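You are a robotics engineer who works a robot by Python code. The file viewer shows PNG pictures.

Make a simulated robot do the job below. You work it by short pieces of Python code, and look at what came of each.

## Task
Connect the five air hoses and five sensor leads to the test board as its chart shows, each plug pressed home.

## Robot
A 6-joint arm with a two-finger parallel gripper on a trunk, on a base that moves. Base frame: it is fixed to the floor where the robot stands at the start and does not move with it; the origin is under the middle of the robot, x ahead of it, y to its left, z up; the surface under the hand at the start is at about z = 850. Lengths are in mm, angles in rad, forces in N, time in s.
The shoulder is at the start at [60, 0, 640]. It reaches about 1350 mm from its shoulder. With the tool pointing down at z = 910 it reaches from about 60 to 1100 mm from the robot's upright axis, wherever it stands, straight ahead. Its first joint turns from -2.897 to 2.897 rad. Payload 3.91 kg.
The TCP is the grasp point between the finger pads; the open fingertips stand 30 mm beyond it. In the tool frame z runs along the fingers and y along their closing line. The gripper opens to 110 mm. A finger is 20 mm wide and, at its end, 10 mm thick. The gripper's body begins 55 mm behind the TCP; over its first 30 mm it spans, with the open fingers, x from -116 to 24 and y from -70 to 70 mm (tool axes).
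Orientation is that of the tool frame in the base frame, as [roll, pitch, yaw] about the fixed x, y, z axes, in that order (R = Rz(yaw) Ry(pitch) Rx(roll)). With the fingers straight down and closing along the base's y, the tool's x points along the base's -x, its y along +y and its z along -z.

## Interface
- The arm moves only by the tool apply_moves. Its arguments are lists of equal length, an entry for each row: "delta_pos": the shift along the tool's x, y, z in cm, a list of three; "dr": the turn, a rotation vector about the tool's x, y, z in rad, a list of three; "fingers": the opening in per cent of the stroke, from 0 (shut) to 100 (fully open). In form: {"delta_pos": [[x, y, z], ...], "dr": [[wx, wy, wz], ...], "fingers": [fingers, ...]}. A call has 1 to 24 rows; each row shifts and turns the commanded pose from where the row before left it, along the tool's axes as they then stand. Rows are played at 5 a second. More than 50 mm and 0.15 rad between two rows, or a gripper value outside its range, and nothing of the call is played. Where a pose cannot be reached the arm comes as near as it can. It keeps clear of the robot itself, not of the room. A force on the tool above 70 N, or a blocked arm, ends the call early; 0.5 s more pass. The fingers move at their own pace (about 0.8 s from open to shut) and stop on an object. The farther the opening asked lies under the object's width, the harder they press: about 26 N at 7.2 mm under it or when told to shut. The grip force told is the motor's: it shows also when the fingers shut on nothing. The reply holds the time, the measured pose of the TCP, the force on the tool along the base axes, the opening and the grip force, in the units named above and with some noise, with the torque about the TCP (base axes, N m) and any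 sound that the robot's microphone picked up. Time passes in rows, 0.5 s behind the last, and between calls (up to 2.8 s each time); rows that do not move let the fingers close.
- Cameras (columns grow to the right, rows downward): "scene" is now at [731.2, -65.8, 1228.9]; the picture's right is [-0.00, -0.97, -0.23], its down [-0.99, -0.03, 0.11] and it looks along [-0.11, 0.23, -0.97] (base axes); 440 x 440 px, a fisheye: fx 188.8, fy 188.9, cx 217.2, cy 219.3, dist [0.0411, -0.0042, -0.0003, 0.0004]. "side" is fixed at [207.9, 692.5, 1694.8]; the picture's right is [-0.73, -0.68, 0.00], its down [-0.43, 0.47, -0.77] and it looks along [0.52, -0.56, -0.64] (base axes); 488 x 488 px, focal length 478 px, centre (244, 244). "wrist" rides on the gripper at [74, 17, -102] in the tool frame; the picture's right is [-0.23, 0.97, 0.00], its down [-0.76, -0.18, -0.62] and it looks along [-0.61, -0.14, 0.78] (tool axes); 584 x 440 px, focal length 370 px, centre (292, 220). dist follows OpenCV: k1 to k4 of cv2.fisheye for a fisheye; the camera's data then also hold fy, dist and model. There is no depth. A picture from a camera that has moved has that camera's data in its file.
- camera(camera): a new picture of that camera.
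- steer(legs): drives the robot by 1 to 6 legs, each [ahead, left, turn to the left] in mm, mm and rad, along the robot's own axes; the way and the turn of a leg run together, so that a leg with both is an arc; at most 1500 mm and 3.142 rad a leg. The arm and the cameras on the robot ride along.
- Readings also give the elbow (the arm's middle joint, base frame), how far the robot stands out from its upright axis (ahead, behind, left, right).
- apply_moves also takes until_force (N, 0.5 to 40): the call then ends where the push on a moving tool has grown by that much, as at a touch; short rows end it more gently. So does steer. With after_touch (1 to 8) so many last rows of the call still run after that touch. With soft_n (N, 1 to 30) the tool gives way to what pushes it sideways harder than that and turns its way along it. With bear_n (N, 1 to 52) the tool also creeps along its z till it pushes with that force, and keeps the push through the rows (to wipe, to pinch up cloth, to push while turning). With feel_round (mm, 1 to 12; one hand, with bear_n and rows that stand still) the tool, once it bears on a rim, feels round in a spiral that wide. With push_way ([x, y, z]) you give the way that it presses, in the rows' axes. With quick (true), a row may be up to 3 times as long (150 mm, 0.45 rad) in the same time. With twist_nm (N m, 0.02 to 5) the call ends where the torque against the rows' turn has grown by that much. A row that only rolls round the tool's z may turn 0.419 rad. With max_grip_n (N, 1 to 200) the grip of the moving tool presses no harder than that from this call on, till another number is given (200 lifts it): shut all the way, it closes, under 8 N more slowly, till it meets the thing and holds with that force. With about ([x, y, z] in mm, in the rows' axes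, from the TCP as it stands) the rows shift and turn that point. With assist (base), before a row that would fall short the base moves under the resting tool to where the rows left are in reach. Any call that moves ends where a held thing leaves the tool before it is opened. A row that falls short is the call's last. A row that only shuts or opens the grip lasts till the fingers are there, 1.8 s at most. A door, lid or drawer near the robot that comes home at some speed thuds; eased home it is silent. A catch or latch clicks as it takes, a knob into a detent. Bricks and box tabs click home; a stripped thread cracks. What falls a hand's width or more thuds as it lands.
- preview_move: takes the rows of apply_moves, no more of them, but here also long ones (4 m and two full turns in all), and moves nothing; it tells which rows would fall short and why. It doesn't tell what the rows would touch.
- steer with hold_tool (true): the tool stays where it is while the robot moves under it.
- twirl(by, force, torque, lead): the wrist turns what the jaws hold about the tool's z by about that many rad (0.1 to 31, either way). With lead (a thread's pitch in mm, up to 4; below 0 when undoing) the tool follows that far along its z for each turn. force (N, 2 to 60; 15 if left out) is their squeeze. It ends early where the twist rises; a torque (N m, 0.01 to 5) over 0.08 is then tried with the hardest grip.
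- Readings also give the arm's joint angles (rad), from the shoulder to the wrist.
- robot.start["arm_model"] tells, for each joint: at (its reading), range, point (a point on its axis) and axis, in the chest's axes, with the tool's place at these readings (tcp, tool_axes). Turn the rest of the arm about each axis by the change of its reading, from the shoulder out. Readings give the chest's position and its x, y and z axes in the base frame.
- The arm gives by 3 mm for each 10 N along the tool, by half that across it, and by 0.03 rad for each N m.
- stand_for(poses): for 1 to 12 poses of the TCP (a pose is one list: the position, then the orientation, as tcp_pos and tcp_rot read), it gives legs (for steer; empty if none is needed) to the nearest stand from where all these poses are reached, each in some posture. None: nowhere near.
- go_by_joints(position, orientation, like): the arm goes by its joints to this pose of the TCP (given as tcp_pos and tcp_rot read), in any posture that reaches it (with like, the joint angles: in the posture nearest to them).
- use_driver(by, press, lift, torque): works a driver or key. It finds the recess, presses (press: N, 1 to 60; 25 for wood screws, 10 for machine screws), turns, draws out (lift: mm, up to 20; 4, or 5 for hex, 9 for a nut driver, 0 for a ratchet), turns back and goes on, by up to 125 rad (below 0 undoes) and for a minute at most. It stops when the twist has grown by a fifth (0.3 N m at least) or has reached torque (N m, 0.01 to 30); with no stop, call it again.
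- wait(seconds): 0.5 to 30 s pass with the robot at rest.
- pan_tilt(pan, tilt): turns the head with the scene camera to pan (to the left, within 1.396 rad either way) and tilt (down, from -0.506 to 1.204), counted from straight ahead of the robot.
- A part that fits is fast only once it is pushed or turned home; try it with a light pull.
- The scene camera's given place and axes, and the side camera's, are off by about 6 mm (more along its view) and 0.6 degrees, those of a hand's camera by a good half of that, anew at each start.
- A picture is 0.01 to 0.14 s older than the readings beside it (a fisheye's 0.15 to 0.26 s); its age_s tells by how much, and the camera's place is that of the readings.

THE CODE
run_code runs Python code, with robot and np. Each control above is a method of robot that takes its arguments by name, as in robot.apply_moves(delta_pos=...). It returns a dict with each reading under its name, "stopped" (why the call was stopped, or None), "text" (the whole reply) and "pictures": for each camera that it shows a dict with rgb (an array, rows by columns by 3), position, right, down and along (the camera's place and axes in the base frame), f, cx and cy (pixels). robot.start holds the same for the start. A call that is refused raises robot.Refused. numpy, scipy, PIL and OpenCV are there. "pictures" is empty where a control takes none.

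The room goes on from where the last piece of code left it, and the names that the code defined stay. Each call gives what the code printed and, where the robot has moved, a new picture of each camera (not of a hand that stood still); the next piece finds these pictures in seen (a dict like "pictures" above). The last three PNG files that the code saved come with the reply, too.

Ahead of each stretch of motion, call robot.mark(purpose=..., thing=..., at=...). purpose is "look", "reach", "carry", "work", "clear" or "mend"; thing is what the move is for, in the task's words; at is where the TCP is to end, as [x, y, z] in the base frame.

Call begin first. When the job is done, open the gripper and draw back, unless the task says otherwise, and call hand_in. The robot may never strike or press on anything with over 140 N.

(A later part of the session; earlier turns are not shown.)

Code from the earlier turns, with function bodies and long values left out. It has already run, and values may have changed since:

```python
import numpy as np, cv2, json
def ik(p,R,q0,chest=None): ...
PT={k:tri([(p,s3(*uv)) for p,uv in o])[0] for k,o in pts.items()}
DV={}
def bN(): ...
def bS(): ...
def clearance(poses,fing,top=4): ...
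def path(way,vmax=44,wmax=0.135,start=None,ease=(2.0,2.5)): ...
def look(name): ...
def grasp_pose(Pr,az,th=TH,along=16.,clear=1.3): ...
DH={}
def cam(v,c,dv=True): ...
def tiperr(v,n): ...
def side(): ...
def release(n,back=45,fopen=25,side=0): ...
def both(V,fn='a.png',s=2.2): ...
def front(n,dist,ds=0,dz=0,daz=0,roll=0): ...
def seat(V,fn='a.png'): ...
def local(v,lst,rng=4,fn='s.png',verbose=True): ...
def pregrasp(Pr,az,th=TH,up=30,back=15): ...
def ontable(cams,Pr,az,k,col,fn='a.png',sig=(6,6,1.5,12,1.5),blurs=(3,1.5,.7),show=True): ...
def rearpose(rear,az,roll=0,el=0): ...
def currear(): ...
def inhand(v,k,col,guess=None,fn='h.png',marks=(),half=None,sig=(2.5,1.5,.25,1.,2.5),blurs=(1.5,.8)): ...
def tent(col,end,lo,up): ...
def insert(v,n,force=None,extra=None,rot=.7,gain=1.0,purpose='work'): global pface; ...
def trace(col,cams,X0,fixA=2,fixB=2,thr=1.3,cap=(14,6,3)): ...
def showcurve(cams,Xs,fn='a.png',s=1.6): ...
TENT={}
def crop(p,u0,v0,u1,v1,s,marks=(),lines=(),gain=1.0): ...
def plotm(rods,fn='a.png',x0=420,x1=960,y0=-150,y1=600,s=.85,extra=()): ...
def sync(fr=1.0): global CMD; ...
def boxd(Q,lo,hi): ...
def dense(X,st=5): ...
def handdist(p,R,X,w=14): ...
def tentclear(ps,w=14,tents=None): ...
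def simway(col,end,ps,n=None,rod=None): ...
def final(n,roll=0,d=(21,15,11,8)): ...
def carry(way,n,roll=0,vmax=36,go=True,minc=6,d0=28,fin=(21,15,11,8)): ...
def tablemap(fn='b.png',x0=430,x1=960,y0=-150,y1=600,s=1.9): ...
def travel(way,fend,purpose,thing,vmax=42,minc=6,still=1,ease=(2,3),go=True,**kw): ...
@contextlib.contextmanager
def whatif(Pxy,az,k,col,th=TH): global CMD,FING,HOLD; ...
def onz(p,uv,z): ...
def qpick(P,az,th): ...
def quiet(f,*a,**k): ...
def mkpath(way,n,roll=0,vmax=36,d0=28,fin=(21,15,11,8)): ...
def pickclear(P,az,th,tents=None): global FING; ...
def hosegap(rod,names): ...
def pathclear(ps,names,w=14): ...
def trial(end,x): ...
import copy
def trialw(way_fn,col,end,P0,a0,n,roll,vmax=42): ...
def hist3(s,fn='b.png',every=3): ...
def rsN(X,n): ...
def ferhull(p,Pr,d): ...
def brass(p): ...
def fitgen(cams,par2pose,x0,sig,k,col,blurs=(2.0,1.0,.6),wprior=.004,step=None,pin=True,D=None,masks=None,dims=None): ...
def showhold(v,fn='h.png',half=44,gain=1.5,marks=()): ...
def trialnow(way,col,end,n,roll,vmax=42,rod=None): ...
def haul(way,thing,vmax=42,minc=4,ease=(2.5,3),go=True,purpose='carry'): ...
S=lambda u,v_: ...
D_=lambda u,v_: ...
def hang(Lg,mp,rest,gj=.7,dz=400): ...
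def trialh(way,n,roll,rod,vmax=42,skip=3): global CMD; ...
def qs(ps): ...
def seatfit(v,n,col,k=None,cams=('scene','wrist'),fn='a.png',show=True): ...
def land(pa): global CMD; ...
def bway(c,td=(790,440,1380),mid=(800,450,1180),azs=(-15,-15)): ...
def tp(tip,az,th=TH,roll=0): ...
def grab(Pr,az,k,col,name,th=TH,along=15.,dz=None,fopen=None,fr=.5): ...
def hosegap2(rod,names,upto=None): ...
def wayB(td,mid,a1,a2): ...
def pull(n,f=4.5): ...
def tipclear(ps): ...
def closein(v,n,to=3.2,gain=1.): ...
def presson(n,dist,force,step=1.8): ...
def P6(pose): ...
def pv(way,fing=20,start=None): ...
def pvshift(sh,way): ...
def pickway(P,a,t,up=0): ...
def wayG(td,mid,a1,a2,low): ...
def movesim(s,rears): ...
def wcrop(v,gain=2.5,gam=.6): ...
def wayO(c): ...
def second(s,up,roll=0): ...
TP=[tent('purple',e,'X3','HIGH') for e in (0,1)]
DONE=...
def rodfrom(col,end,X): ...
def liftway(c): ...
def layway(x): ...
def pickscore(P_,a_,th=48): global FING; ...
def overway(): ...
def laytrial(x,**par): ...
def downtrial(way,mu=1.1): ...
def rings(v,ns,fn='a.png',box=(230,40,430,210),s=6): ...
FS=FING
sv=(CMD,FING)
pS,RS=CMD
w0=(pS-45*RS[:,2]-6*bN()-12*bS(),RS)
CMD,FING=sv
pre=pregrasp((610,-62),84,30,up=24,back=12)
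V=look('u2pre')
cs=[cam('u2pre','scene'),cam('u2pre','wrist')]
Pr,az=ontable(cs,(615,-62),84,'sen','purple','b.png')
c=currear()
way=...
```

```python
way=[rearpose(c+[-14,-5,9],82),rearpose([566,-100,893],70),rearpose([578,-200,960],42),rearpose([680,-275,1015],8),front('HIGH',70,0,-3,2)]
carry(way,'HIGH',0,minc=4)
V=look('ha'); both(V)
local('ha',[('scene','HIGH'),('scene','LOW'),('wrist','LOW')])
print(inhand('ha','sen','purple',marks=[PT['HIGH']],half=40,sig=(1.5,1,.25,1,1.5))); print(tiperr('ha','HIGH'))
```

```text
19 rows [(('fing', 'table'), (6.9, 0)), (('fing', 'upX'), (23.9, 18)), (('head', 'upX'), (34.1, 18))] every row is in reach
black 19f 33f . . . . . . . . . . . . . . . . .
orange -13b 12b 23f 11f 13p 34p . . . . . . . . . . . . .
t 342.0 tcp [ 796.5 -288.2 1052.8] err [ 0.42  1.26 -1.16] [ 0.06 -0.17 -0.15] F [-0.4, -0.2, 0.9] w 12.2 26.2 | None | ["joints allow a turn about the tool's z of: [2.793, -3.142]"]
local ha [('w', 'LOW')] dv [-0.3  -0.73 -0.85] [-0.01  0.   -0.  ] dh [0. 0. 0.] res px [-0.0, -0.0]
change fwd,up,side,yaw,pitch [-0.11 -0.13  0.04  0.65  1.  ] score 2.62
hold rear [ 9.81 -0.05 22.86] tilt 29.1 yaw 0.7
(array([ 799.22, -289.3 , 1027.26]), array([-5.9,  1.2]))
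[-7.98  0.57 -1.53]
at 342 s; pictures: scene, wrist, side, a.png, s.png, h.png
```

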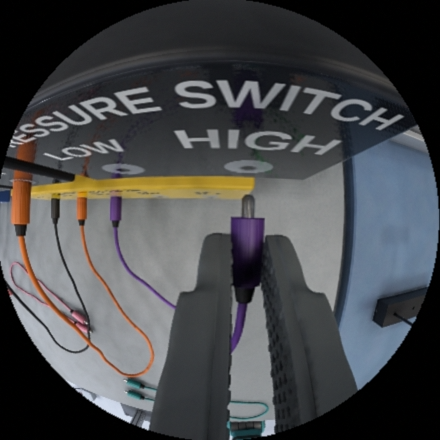

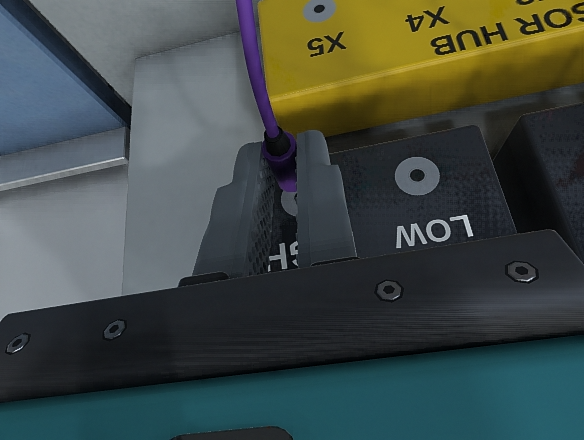

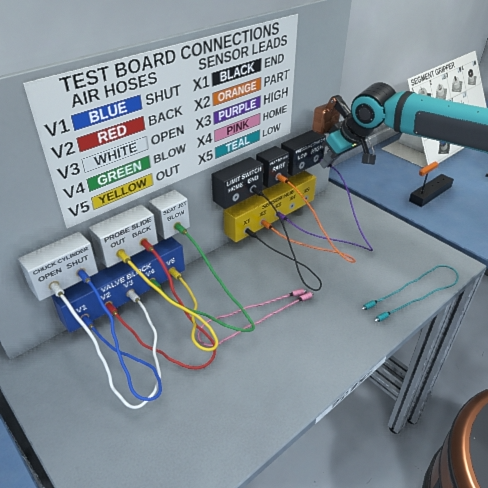

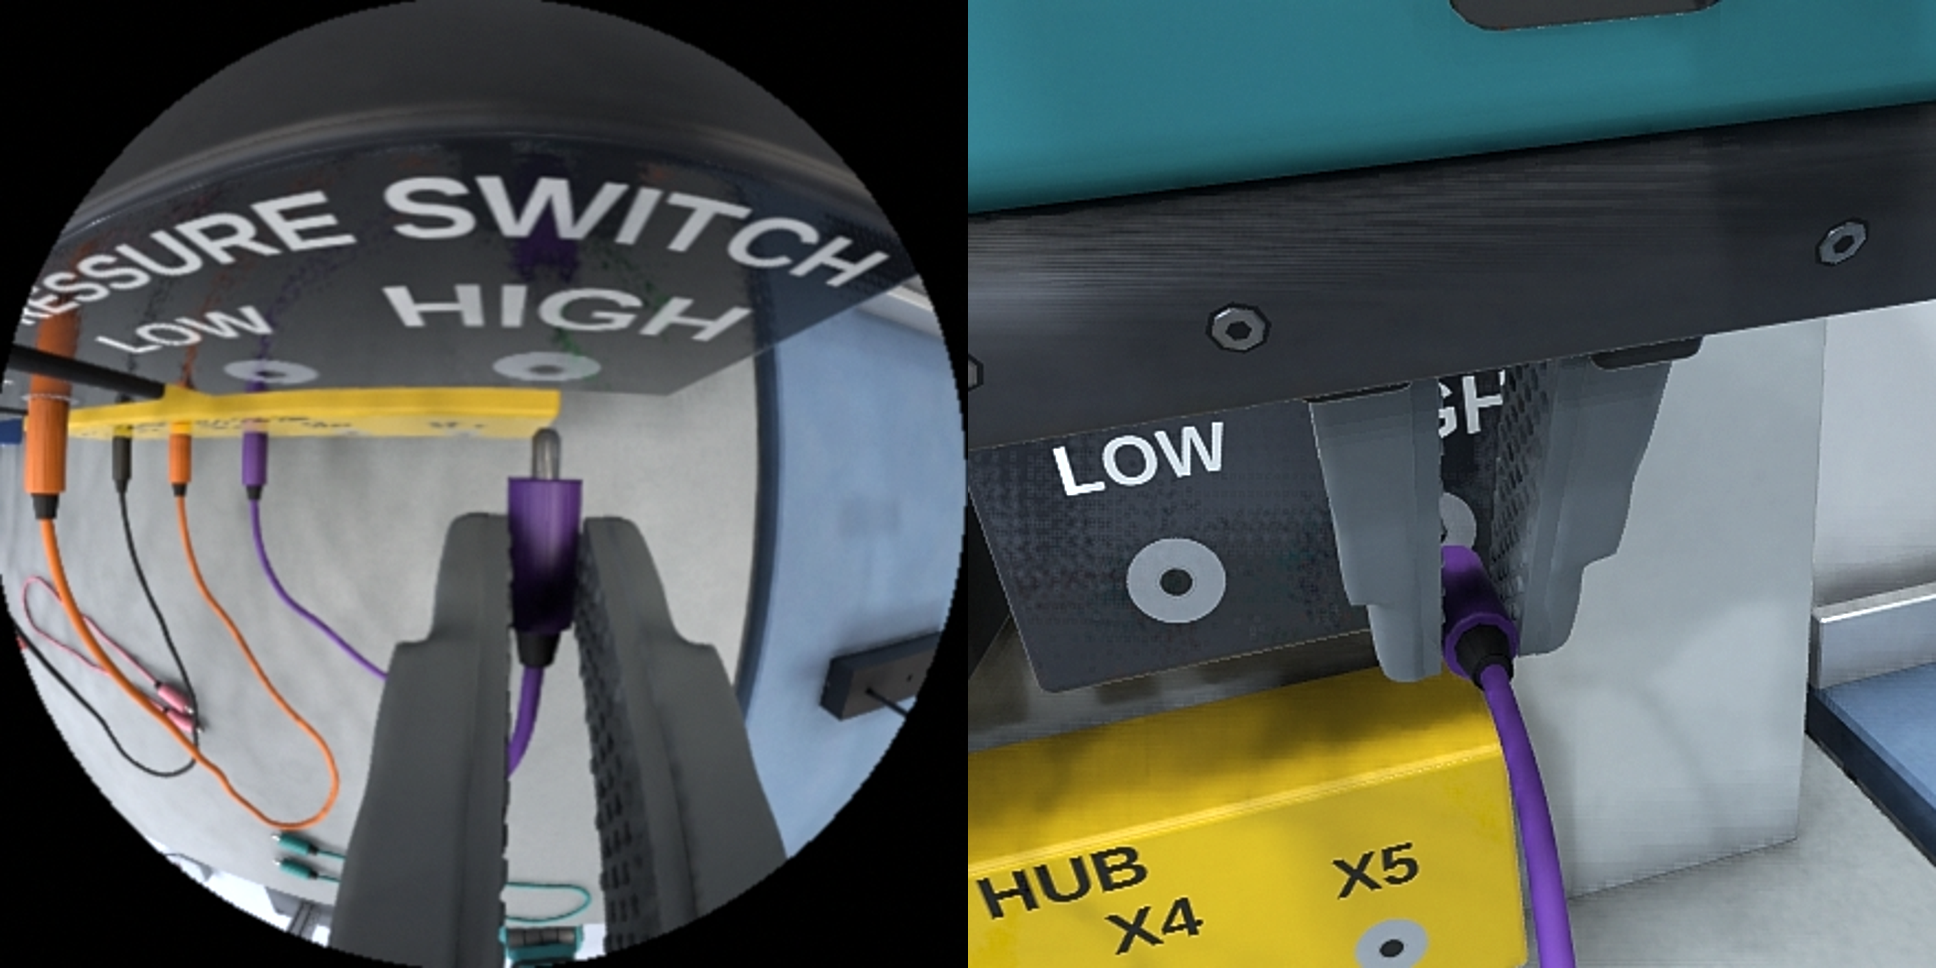

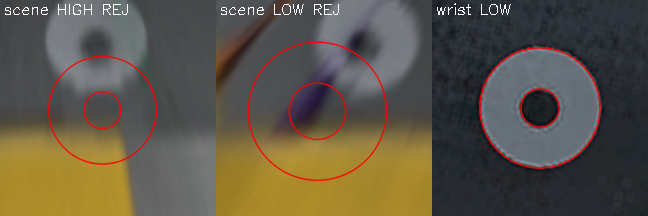

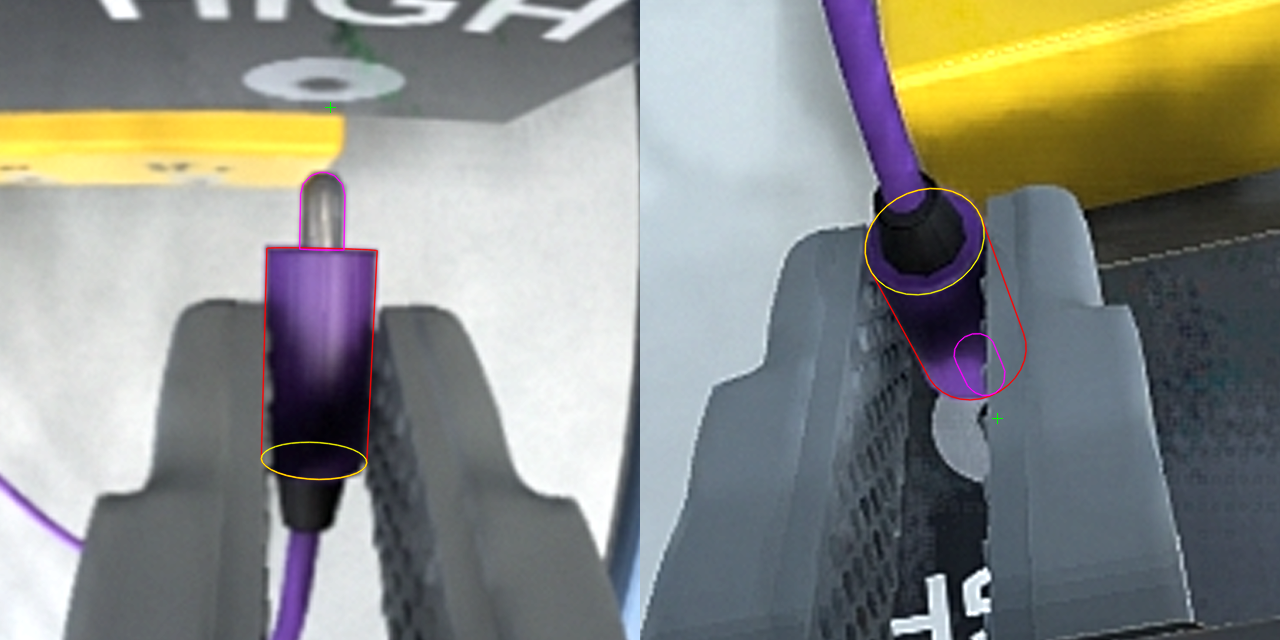

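```python
DV['ha']=np.r_[np.array([-2.8,-.2,0])+[0,0,-.3],0,0,0]
local('ha',[('scene','HIGH'),('scene','LOW'),('wrist','LOW'),('wrist','X5')],rng=6)
print(inhand('ha','sen','purple',marks=[PT['HIGH']],half=40,sig=(1.5,1,.25,1,1.5))); print(tiperr('ha','HIGH'))
rings('ha',['HIGH','LOW'],box=(240,110,460,250),s=6)
```

```text
local ha [('s', 'HIGH'), ('s', 'LOW'), ('w', 'LOW'), ('w', 'X5')] dv [-2.53 -0.93  0.15] [-0.   -0.14 -0.01] dh [-1.03 -0.02  0.03] res px [0.1, 0.2, -0.1, -0.0, -0.1, -0.3, 0.2, 0.6]
change fwd,up,side,yaw,pitch [-0.92  0.62  0.23 -0.19 -0.72] score 2.63
hold rear [10.26  0.26 21.78] tilt 29.8 yaw -0.2
(array([ 796.15, -289.09, 1028.97]), array([-6.8,  0.6]))
[-11.05  -0.1   -0.19]
at 342 s; pictures: s.png, h.png, a.png
```

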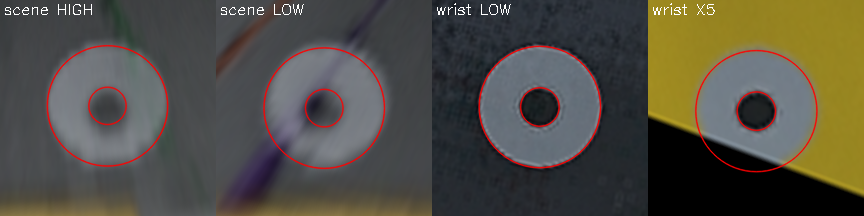

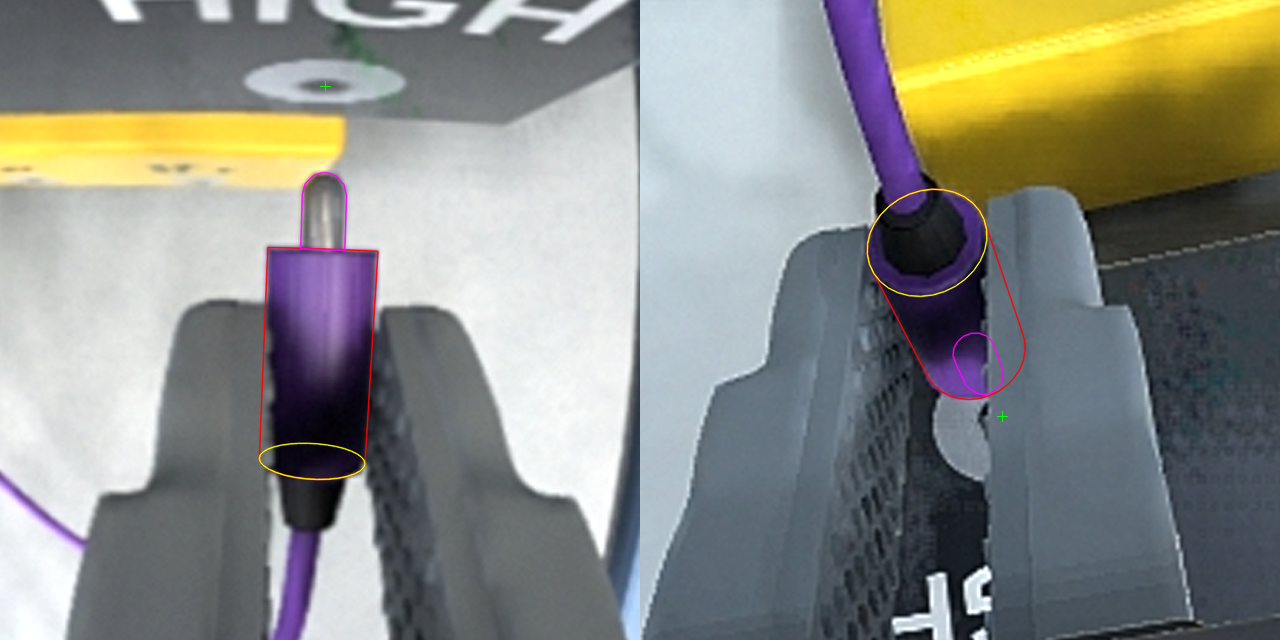

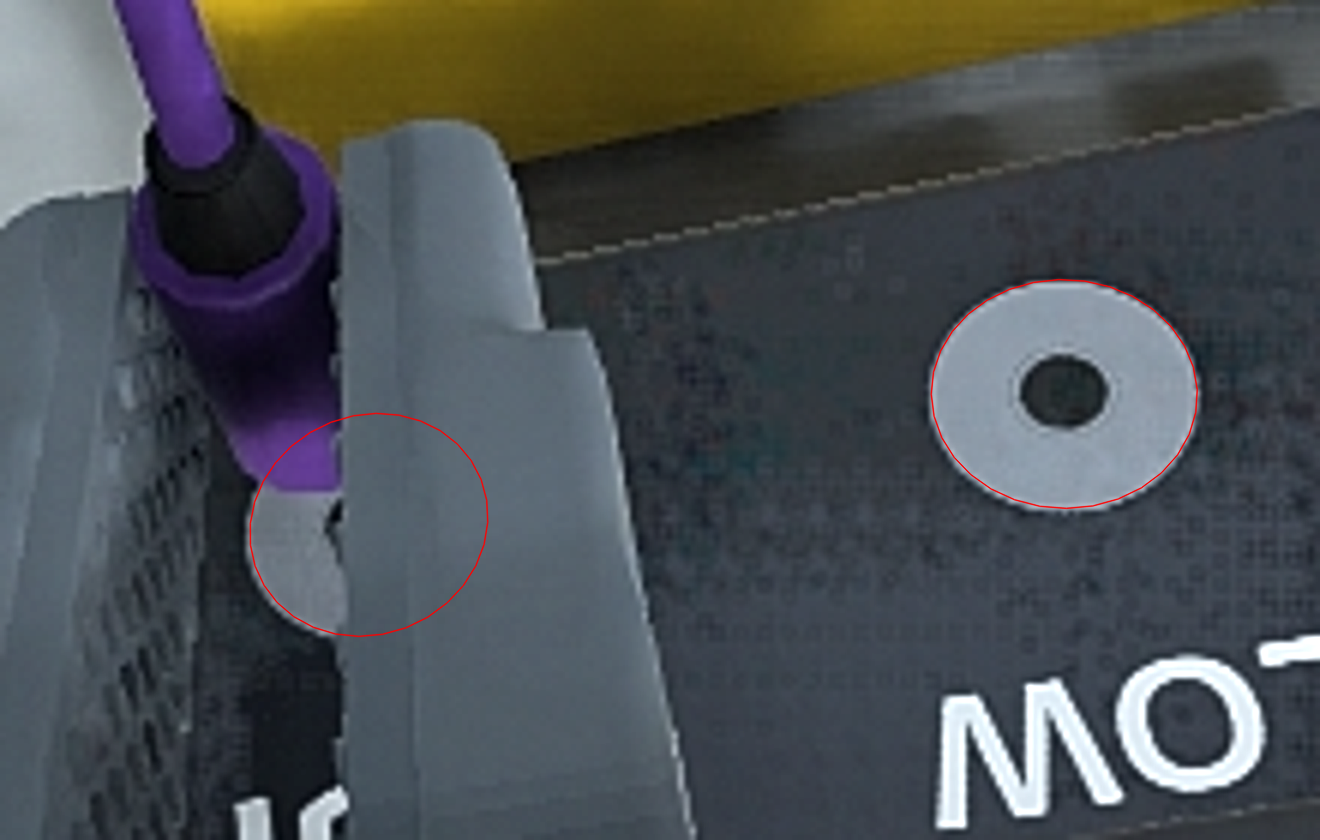

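```python
r,dep=insert('ha','HIGH',gain=.85)
if 'snap' in r['text']: pull('HIGH')
V=look('hb'); seat(V); tablemap('b.png',380,960,-450,420,1.5)
```

```text
err [-11.05  -0.09  -0.16] turn [0.05 0.41 0.3 ] 10 rows
t 344.4 tcp [ 815.8 -290.7 1054.8] err [-7.25  0.57  1.56] [ 0.01  0.1  -0.25] F [-3.5, -0.2, 0.8] w 12.2 26.5 | stopped in row 10: the force on the tool changed by as much as was asked; the commanded pose now lies on the row's line, as far along as the tool got | ["joints allow a turn about the tool's z of: [2.793, -3.142]", 'heard: snap', "stopped in row 10: the force on the tool changed by as much as was asked; the commanded pose now lies on the row's line, as far along as the tool got"]
depth [ 8.23 -0.24  1.56] of 9.5
t 345.6 tcp [ 815.6 -290.6 1054.5] err [ 6.16 -0.61 -0.3 ] [-0.02 -0.57 -0.09] F [0.2, -0.3, 0.1] w 12.2 25.8 | stopped in row 4: the force on the tool changed by as much as was asked; the commanded pose now lies on the row's line, as far along as the tool got | ["joints allow a turn about the tool's z of: [2.793, -3.142]", "stopped in row 4: the force on the tool changed by as much as was asked; the commanded pose now lies on the row's line, as far along as the tool got"]
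pull: moved [-0.21  0.08 -0.3 ] force along n -3.5 -> 0.2
at 346 s; pictures: scene, wrist, side, a.png, b.png
```

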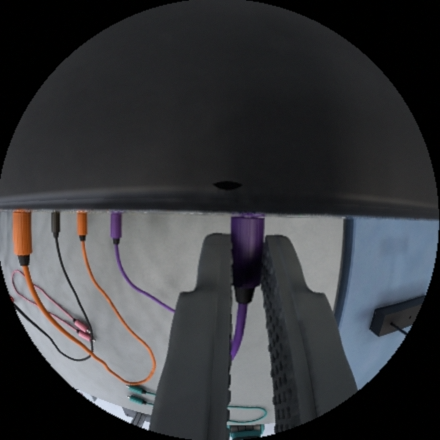

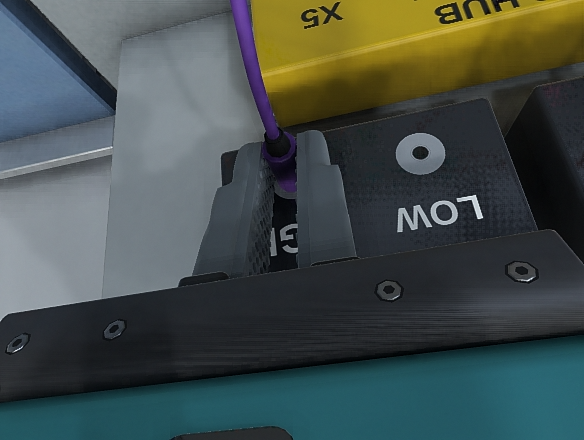

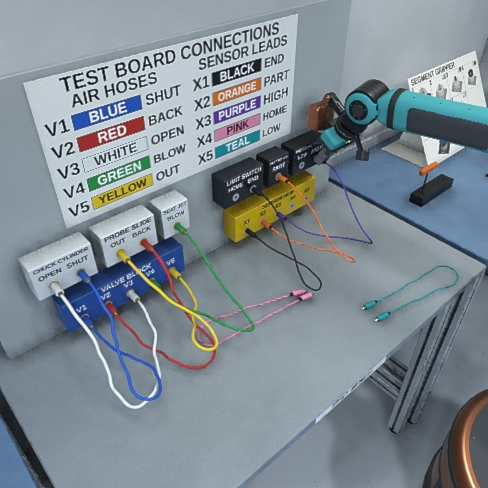

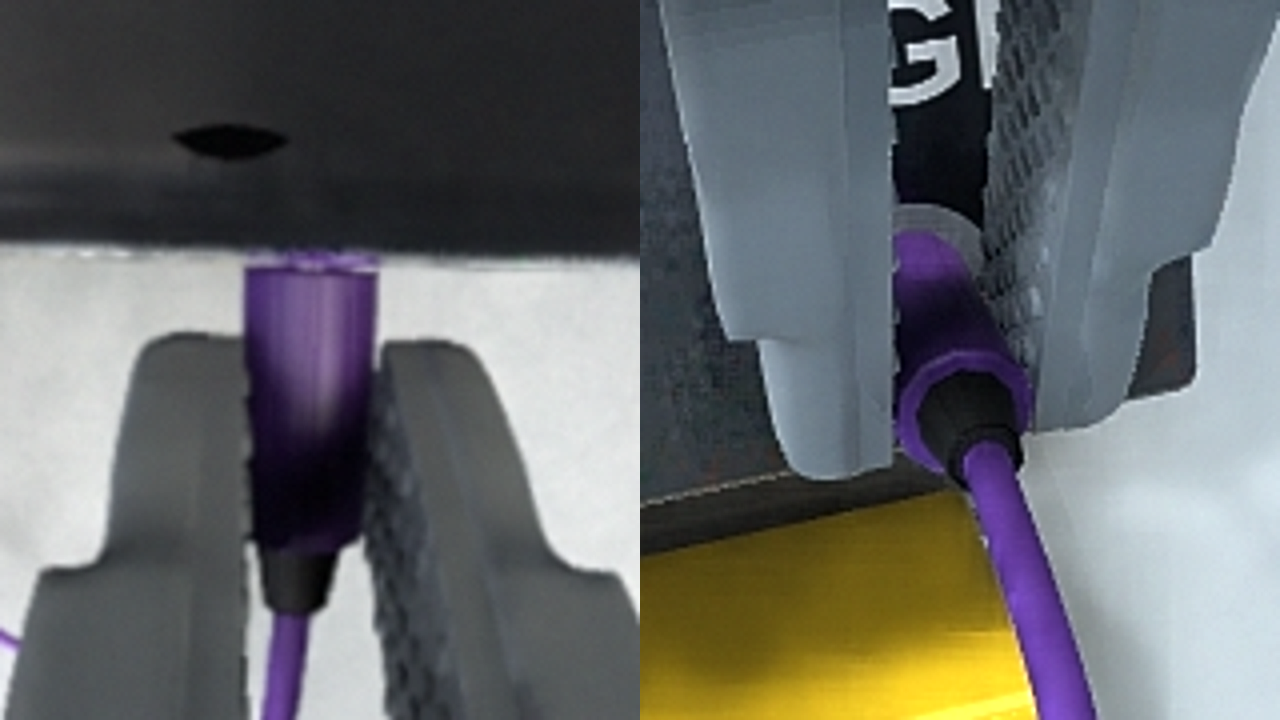

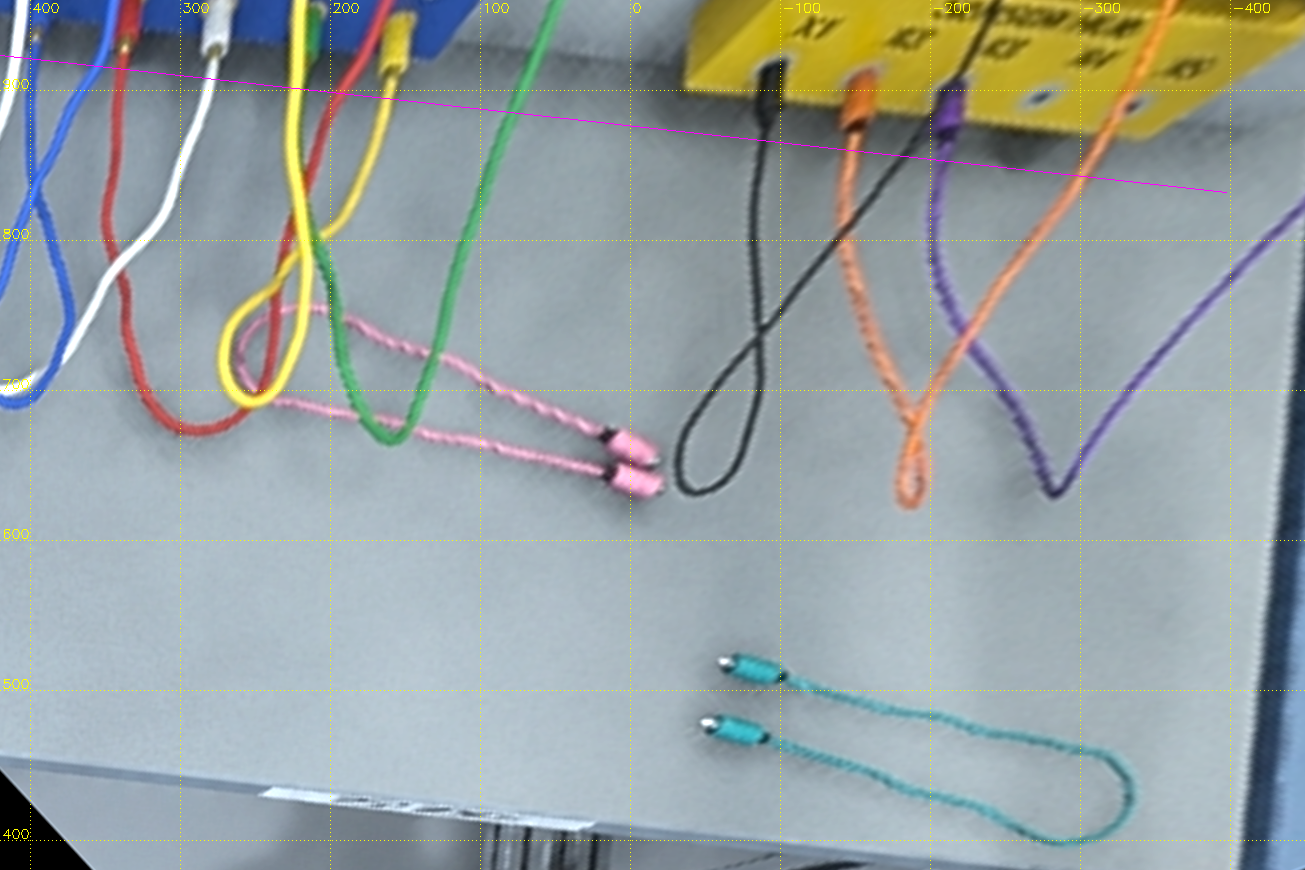

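```python
if 'HIGH' not in DONE: DONE.append('HIGH')
DV['hb']=DV['ha']; DH['hb']=DH['ha']
cs=[cam('hb','scene'),side()]
X,L=rsN(TP[0].X()[:-1],25); X=trace('purple',cs,X); TENT['purple']=X; print(X[::2].round(0).tolist())
Pk0=np.array([[667,13.5],[686,50],[702,90],[722,130],[736,170],[753,205],[748,240],[720,261],[695,245],[688,205],[677,160],[665,115],[657,75],[649,40],[642.5,12.3]],float)
Pk,L=rsN(np.c_[Pk0,np.full(len(Pk0),854.)],27); Pk=trace('pink',[cam('u2pre','scene'),side()],Pk,fixA=1,fixB=1,cap=(6,3)); print(L,Pk[::2].round(0).tolist())
showcurve(cs,[X,Pk],'a.png',s=2)
RK0=rodfrom('pink',0,Pk); print(RK0.az0,RK0.loose())
FS=FING; FING=20
for th in (30,34,38):
    print(th,qpick((667,13.5),-118.5,th)[1].round(2),end=' '); tentclear([pregrasp((667,13.5),-118.5,th,u,b) for u,b in ((90,50),(55,45),(25,30),(5,15),(0,0))],22); print()
FING=FS
ways=[lambda c:[rearpose(c+[10,14,5],-117),rearpose([695,62,890],-105),rearpose([735,70,990],-52),front('HOME',60,12,0,-8)],
      lambda c:[rearpose(c+[10,14,5],-117),rearpose([690,62,895],-100),rearpose([680,65,1000],-25),front('HOME',90,12,0,0)],
      lambda c:[rearpose(c+[10,14,5],-117),rearpose([695,62,895],-105),rearpose([720,30,1040],-70),front('HOME',70,0,15,-30)]]
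S_=[]
with whatif((667,13.5),RK0.az0,'sen','pink',32):
    for w in ways:
        ps=mkpath(w(currear()),'HOME',0); print(len(ps),clearance(ps,12,2)); tentclear(ps); s=simway('pink',0,ps,'HOME',rod=copy.deepcopy(RK0)); S_.append(s); print(hosegap2(s,['green','yellow','red']))
sd0=side(); plotm(S_,'c.png',x0=400,x1=960,y0=-350,y1=380)
```

```text
[[832.0, -154.0, 910.0], [788.0, -153.0, 904.0], [752.0, -172.0, 889.0], [724.0, -203.0, 876.0], [709.0, -244.0, 873.0], [695.0, -285.0, 866.0], [656.0, -294.0, 855.0], [649.0, -276.0, 884.0], [683.0, -281.0, 912.0], [713.0, -284.0, 944.0], [737.0, -283.0, 981.0], [767.0, -286.0, 1012.0], [807.0, -290.0, 1028.0]]
548.9307364635938 [[667.0, 14.0, 854.0], [687.0, 50.0, 853.0], [703.0, 89.0, 857.0], [728.0, 120.0, 845.0], [752.0, 149.0, 824.0], [778.0, 182.0, 818.0], [772.0, 224.0, 819.0], [735.0, 239.0, 817.0], [706.0, 207.0, 819.0], [691.0, 172.0, 839.0], [673.0, 136.0, 854.0], [664.0, 95.0, 858.0], [654.0, 53.0, 857.0], [642.0, 12.0, 854.0]]
-128.46627826404625 (array([642.35,  10.38, 854.  ]), np.float64(-103.44198780202935))
30 0.27 black 28f 35h 5h -8h -5h
green 13c -4c 12c 27c 39c

34 0.21 black 28f 38h 7h -12h -6h
green 1c -6c 8c 22c 32w

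38 0.16 black 28f . 9h -10h -10h
green -8c -5c 8c 9w 16w

22 [(('fing', 'table'), (1.7, 0)), (('fing', 'upX'), (21.0, 21))]
black -7h -10h -6h 23h 37h . . . . . . . . . . . 38f 30f 30f 30f 30f 30f
green 38w 29c 1c -12c -5c 7c 24c 39b . . . . . . . . . . . . . .
{'green': '27 28 28 28 28 28 29 28 23 17 11 7 5 4 12 27 . . . . . . . .', 'yellow': '. . . . . . . . . . 37 31 23 15 7 7 25 37 38 39 39 40 . .', 'red': '27 26 24 23 23 23 22 22 22 21 21 21 10 9 23 34 . . . . . . . .'}
24 [(('fing', 'table'), (1.7, 0)), (('fing', 'upX'), (21.0, 23))]
black -8h -10h -6h 16h 31h . 38p 32p 29p 27f 28f 31f 38f . . . . . 34f 30f 30f 30f 30f 30f
green 37w 28c 3c -16c -4c 14c 34c . . . . . . . . . . . . . . . . .
{'green': '27 28 28 28 28 29 29 28 21 14 7 3 3 21 21 19 7 8 . . . . . . . .', 'yellow': '. . . . . . . . . . . . 32 27 14 21 7 10 29 39 40 . . . . .', 'red': '27 26 24 23 23 23 23 22 22 21 21 21 10 21 18 25 25 20 . . . . . . . .'}
22 [(('fing', 'table'), (1.7, 0)), (('fing', 'upX'), (21.0, 21))]
black -7h -10h -4h 27h 35p 15p 25p . . . . . . . . 39f 33f 30f 30f 30f 30f 30f
green 38w 28c -0c -14c 2c 34c . . . . . . . . . . . . . . . .
{'green': '27 28 28 28 28 26 21 18 16 18 21 26 31 35 . . . . . . . . . .', 'yellow': '. . . . . . 38 20 10 8 7 7 8 10 14 21 31 37 38 39 40 40 . .', 'red': '27 26 24 23 23 21 21 28 22 23 26 31 37 . . . . . . . . . . .'}
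0 pink loose [631.1   15.3  853.45] -118
1 pink loose [631.84   6.28 853.44] -115
2 pink loose [632.61  12.43 853.45] -117
at 346 s; pictures: a.png, c.png
```

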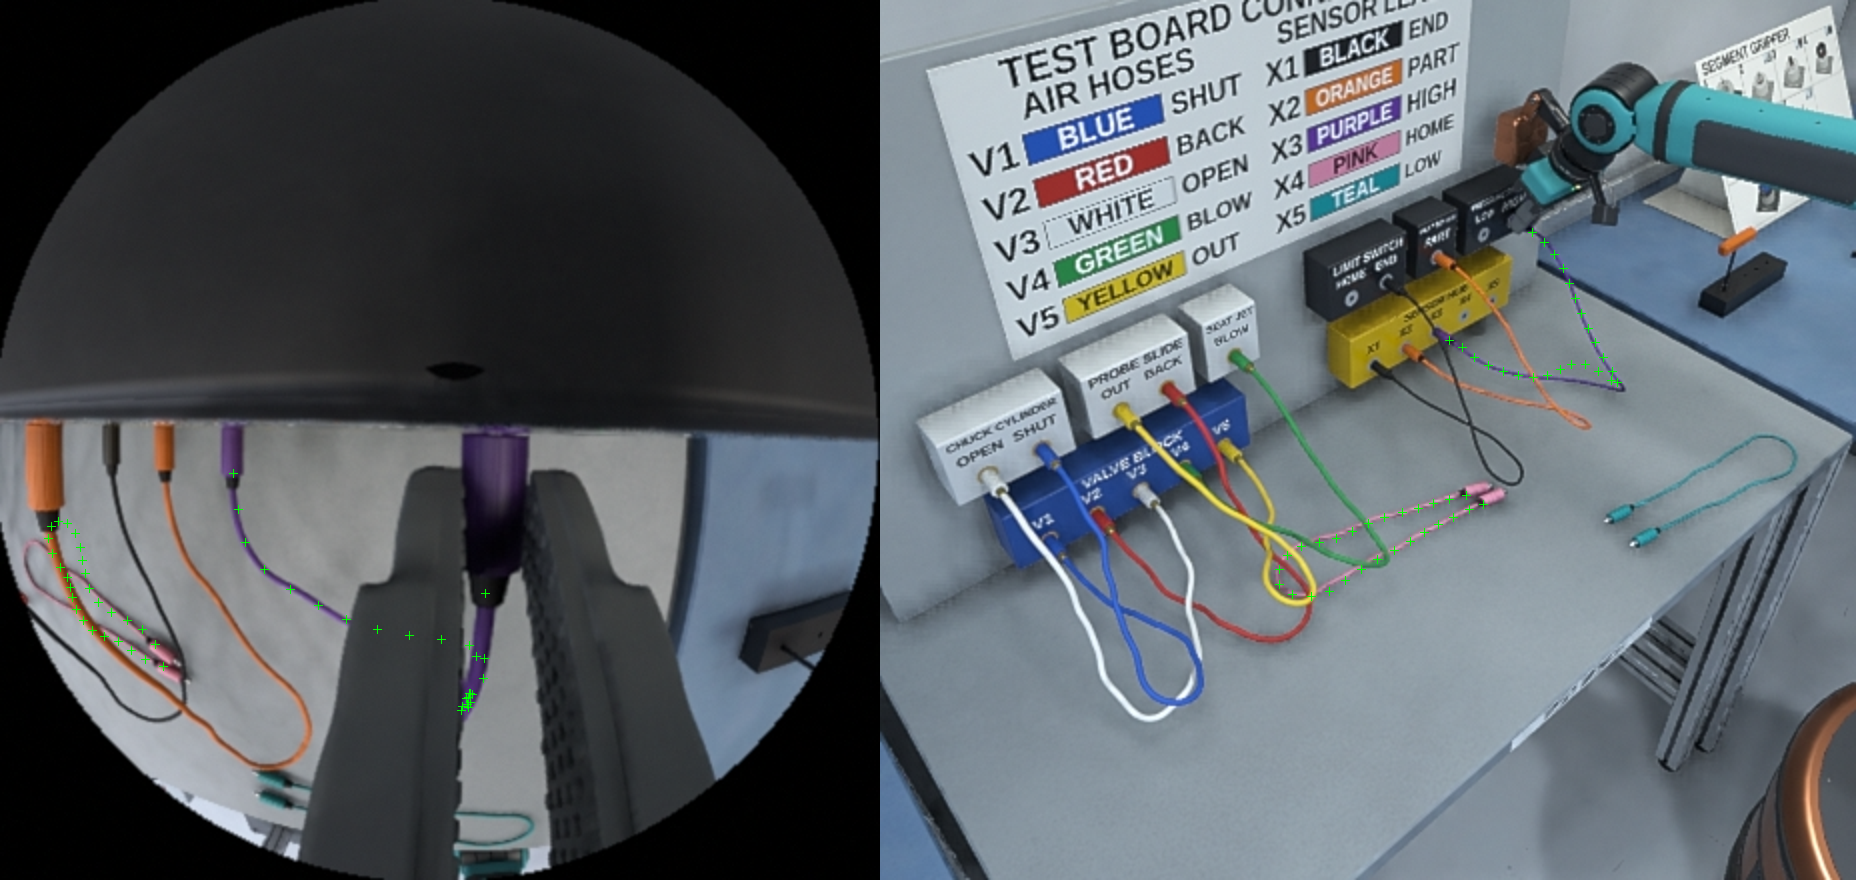

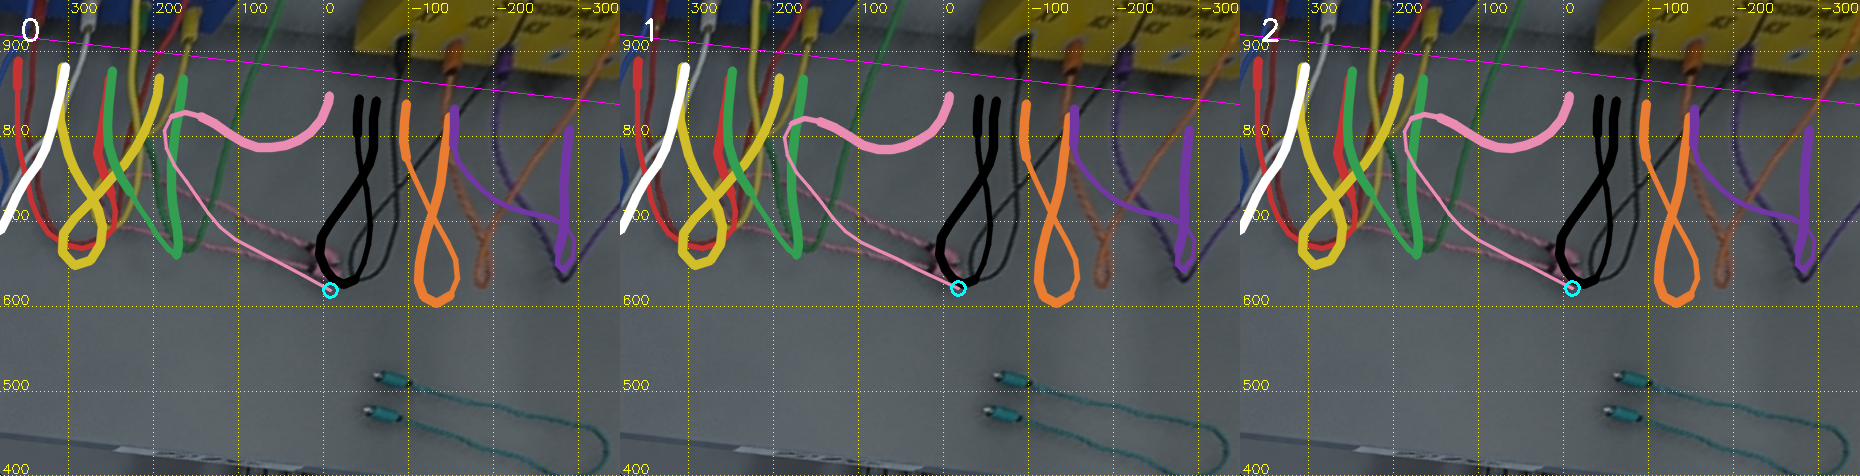

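```python
Pk,L=rsN(np.c_[Pk0,np.full(len(Pk0),854.)],27); RK0=rodfrom('pink',0,Pk)
release('HIGH',fopen=22)
pre=pregrasp((667,13.5),-118,30,up=24,back=28)
way=[tp((740,-190,1095),-35,30),tp((700,-10,1075),-90,30),tp((676,28,985),-116,30),pre]
ps=travel(way,20,'reach','pink sensor lead plug',still=2,go=False); print(qs(ps)[::4].round(2))
```

```text
t 347.4 tcp [ 785.9 -291.7 1092.8] err [-1.17 -4.29 -0.55] [-0.15  0.54  0.57] F [0.3, 0.0, 0.7] w 24.5 0.1 | None | ["joints allow a turn about the tool's z of: [2.793, -3.142]"]
19 rows [(('fing', 'table'), (25.3, 18)), (('fing', 'HIGH'), (37.3, 0)), (('fing', 'upX'), (42.6, 0))] would fall short: row 15 (row 15: the arm would meet the robot's body; short by 28.0 mm and 0.105 rad; another posture of the arm reaches the last pose; with assist the robot looks for a place from which the rows are in reach)
black . . . . . . . . . . . . . . 40f 10f 24f 18h 4h
green . . . . . . . . . . . . . . . 35c 6c 9c 13c
[[-0.07  0.1   1.46 -0.14  1.07  0.29  0.  ]
 [-0.32  0.11  1.41 -0.45  1.36  1.07  0.  ]
 [-0.49  0.26  1.24 -0.52  1.71  1.66  0.  ]
 [-0.56  0.39  1.11 -0.42  1.98  2.2   0.  ]
 [-0.55  0.41  1.32 -0.27  1.86  2.59  0.  ]]
at 347 s; pictures: scene, wrist, side
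```

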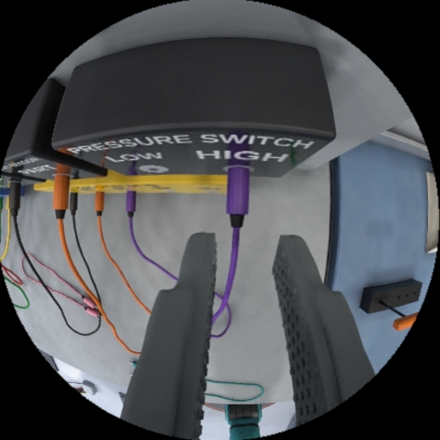

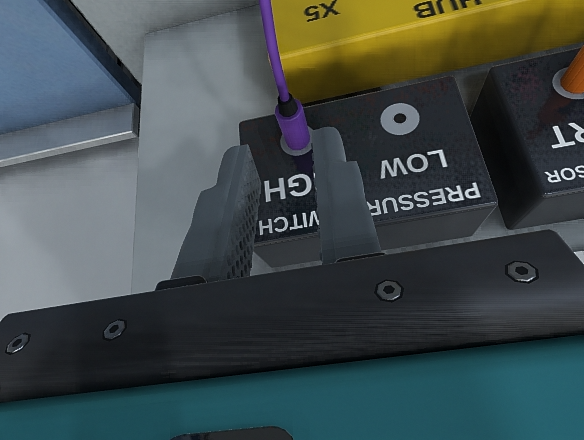

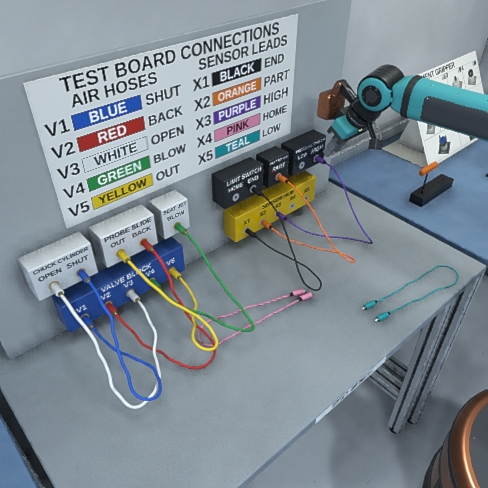

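```python
with whatif((631,12),-116,'sen','pink',47): FX4=[front('X4',a,roll=10) for a in (60,-9.5)]; FX5=[front('X5',a,roll=58) for a in (60,-9.5)]; FX5b=[front('X5',a,roll=-18) for a in (60,-9.5)]
with whatif((631,12),-116,'sen','pink',30): FH=[front('HOME',-9.5)]; FL=[front('LOW',-9.5)]
G=lambda P_,a_,th:grasp_pose(np.array([*P_,857.]),a_,th,14)
seqs=dict(pink1=[tp((700,-10,1075),-80,30),tp((676,28,985),-114,30),pregrasp((667,13.5),-118,30,24,28),G((667,13.5),-118,30)]+[tp((735,70,990),-52,30)]+FH,
 pink2=[tp((700,40,1075),-60,36),tp((660,50,960),-110,44),G((631,12),-118,47),tp((600,-20,1000),-80,45),tp((640,-200,1000),-20,47)]+FX4,
 teal1=[tp((600,-150,1050),40,48),G((510,-95),77,48),tp((650,-280,950),30,48,30)]+FX5,
 teal1b=[tp((600,-150,1050),40,48),G((510,-95),77,48),tp((650,-250,1000),10,48)]+FX5b,
 teal2=[tp((600,-250,1050),60,35),G((580,-220),125,32),tp((620,-260,1000),60,32)]+FL)
for dy in (150,200,260):
    for k,w in seqs.items():
        t,q=pv([(p-[0,dy,0],R) for p,R in w]); print(dy,k,'ok' if 'every row' in t else t[:110],q)
```

```text
150 pink1 ok [-0.22  0.25  1.36 -0.19  1.05  0.38  0.  ]
150 pink2 ok [ 0.1   0.12  1.82  0.3   0.39 -0.14  0.  ]
150 teal1 ok [ 0.36  0.19  1.87  1.5   0.83 -0.77  0.  ]
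150 teal1b ok [ 0.07  0.12  1.82 -0.62  0.43  0.38  0.  ]
150 teal2 ok [ 0.1   0.18  1.45 -0.01  0.99  0.01  0.  ]
200 pink1 ok [-0.15  0.23  1.38 -0.15  1.03  0.31  0.  ]
200 pink2 ok [ 0.18  0.13  1.8   0.43  0.42 -0.31  0.  ]
200 teal1 ok [ 0.42  0.22  1.83  1.47  0.89 -0.76  0.  ]
200 teal1b ok [ 0.15  0.13  1.81 -0.51  0.39  0.22  0.  ]
200 teal2 ok [ 0.17  0.19  1.43  0.04  1.   -0.07  0.  ]
260 pink1 ok [-0.07  0.22  1.39 -0.1   1.02  0.21  0.  ]
260 pink2 ok [ 0.27  0.15  1.78  0.55  0.46 -0.48  0.  ]
260 teal1 ok [ 0.5   0.26  1.77  1.43  0.96 -0.75  0.  ]
260 teal1b ok [ 0.24  0.15  1.79 -0.34  0.36  0.01  0.  ]
260 teal2 ok [ 0.25  0.21  1.4   0.08  1.01 -0.17  0.  ]
at 347 s; pictures: scene, wrist, side
```

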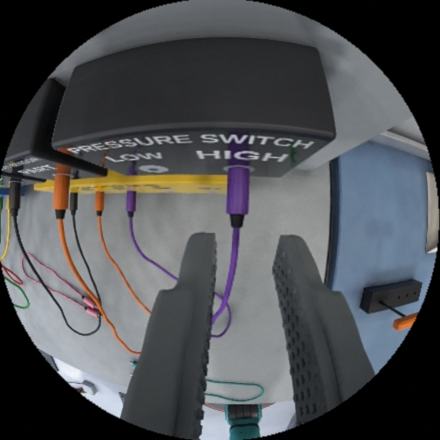

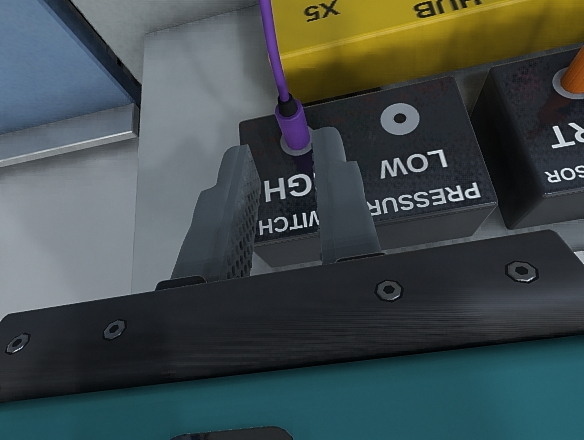

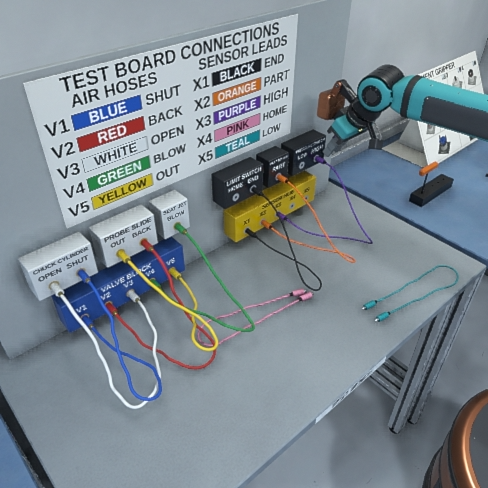

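```python
print(clearance([(CMD[0]+[0,a,0],CMD[1]) for a in np.arange(0,240,20)],22,3)); tentclear([(CMD[0]+[0,a,0],CMD[1]) for a in np.arange(0,240,20)],24)
robot.mark(purpose='reach',thing='pink sensor lead plug',at=(CMD[0]+[0,220,0]).tolist())
ST=robot.steer(legs=[[0,220,0]]); print(ST['stopped'],ST['robot x, y, heading'],ST['tcp_pos'],ST['ft_force'],ST['chest position'],ST['chest axes'])
sync(); CH=(np.array(ST['chest position']),np.array(ST['chest axes']).T)
print(ik(*CMD,np.array(ST['joint angles']),CH),ST['joint angles'])
way=[tp((735,-5,1068),-55,30),tp((688,34,1010),-105,30),tp((679,33,950),-117,30),pre]
ps=travel(way,20,'reach','pink sensor lead plug',still=2,go=False)
```

```text
[(('fing', 'HIGH'), (27.1, 0)), (('fing', 'upX'), (32.9, 0)), (('fing', 'PART'), (33.4, 6))]
black . . . . . . . . . . 40f .
orange . . . . . 39f 36f 37f 37f 39f . .
purple 34f 34f 37f . . . . . . . . .
None [-32.8, -86.1, 0.004] [786.9, -70.6, 1092.8] [-0.6, 0.4, 0.3] [27.8, -85.3, 639.4] [[1.0, 0.0018, -0.0036], [-0.0018, 1.0, -0.0002], [0.0036, 0.0002, 1.0]]
(array([-0.04,  0.11,  0.  ,  1.46, -0.08,  1.06,  0.17]), np.float64(1.1998854856037318e-09)) [-0.038, 0.106, 0.0, 1.459, -0.082, 1.059, 0.168]
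18 rows [(('fing', 'table'), (25.3, 17)), (('fing', 'END'), (41.1, 0)), (('fing', 'upX'), (62.1, 0))] every row is in reach
black . . . . . . . . . . . . . . 17f 28f 18h 4h
green . . . . . . . . . . . . . . 31c 2c 8c 13c
at 349 s; pictures: scene, wrist, side
```

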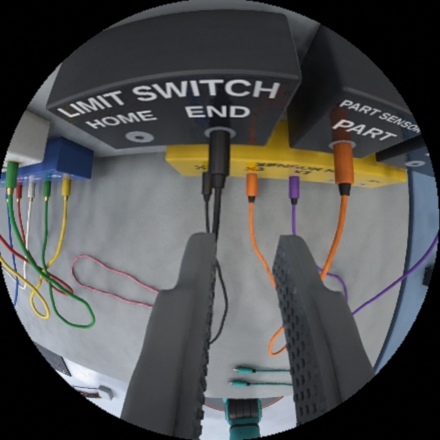

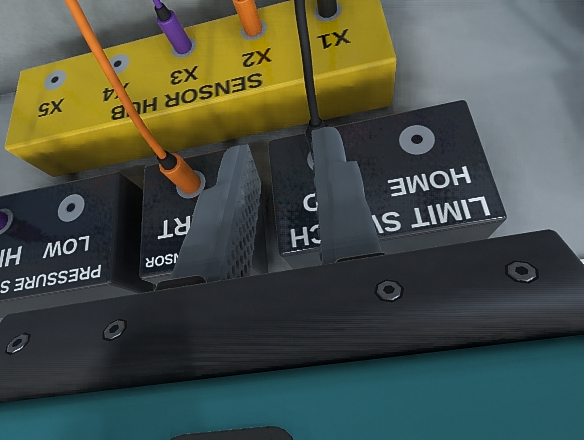

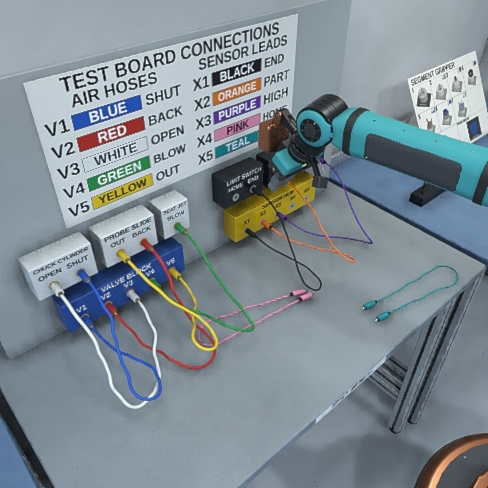

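```python
V=look('mid2'); local('mid2',[('scene','HOME'),('wrist','HOME'),('wrist','LOW'),('wrist','X5')],rng=5)
travel(way,20,'reach','pink sensor lead plug',still=2)
V=look('k1pre'); both(V); cs=[cam('k1pre','scene'),cam('k1pre','wrist')]; Pr,az=ontable(cs,(667,13.5),-118.5,'sen','pink','b.png',sig=(3,3,1.5,5,1.5)); Pn,azn=ontable(cs,(642.5,12.3),-105.5,'sen','pink','c.png',sig=(3,3,1.5,5,1.5))
```

```text
local mid2 [('s', 'HOME'), ('w', 'HOME'), ('w', 'LOW'), ('w', 'X5')] dv [-1.61  0.68 -0.41] [0.02 0.01 0.  ] dh [-0.14 -0.67 -0.32] res px [0.5, 0.1, 0.3, 0.1, -0.1, 0.1, 0.1, -0.1]
18 rows [(('fing', 'table'), (25.3, 17)), (('fing', 'END'), (41.1, 0)), (('fing', 'upX'), (62.1, 0))] every row is in reach
black . . . . . . . . . . . . . . 17f 28f 18h 4h
green . . . . . . . . . . . . . . 31c 2c 8c 13c
t 353.4 tcp [676.2  38.5 906.3] err [-3.48  1.16  0.02] [0.12 0.03 0.18] F [0.6, 0.6, 0.4] w 22.5 0.1 | None | ['mean force: [0.11, -0.62, -0.84]', "joints allow a turn about the tool's z of: [0.524, -5.411]"]
pink rear [668.79  11.72 856.37] mid z 856.54 az,el [-119.44    0.74] score 2.68
pink rear [644.24   9.05 856.07] mid z 856.11 az,el [-109.46    0.18] score 2.9
at 353 s; pictures: scene, wrist, side, a.png, b.png, c.png
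```

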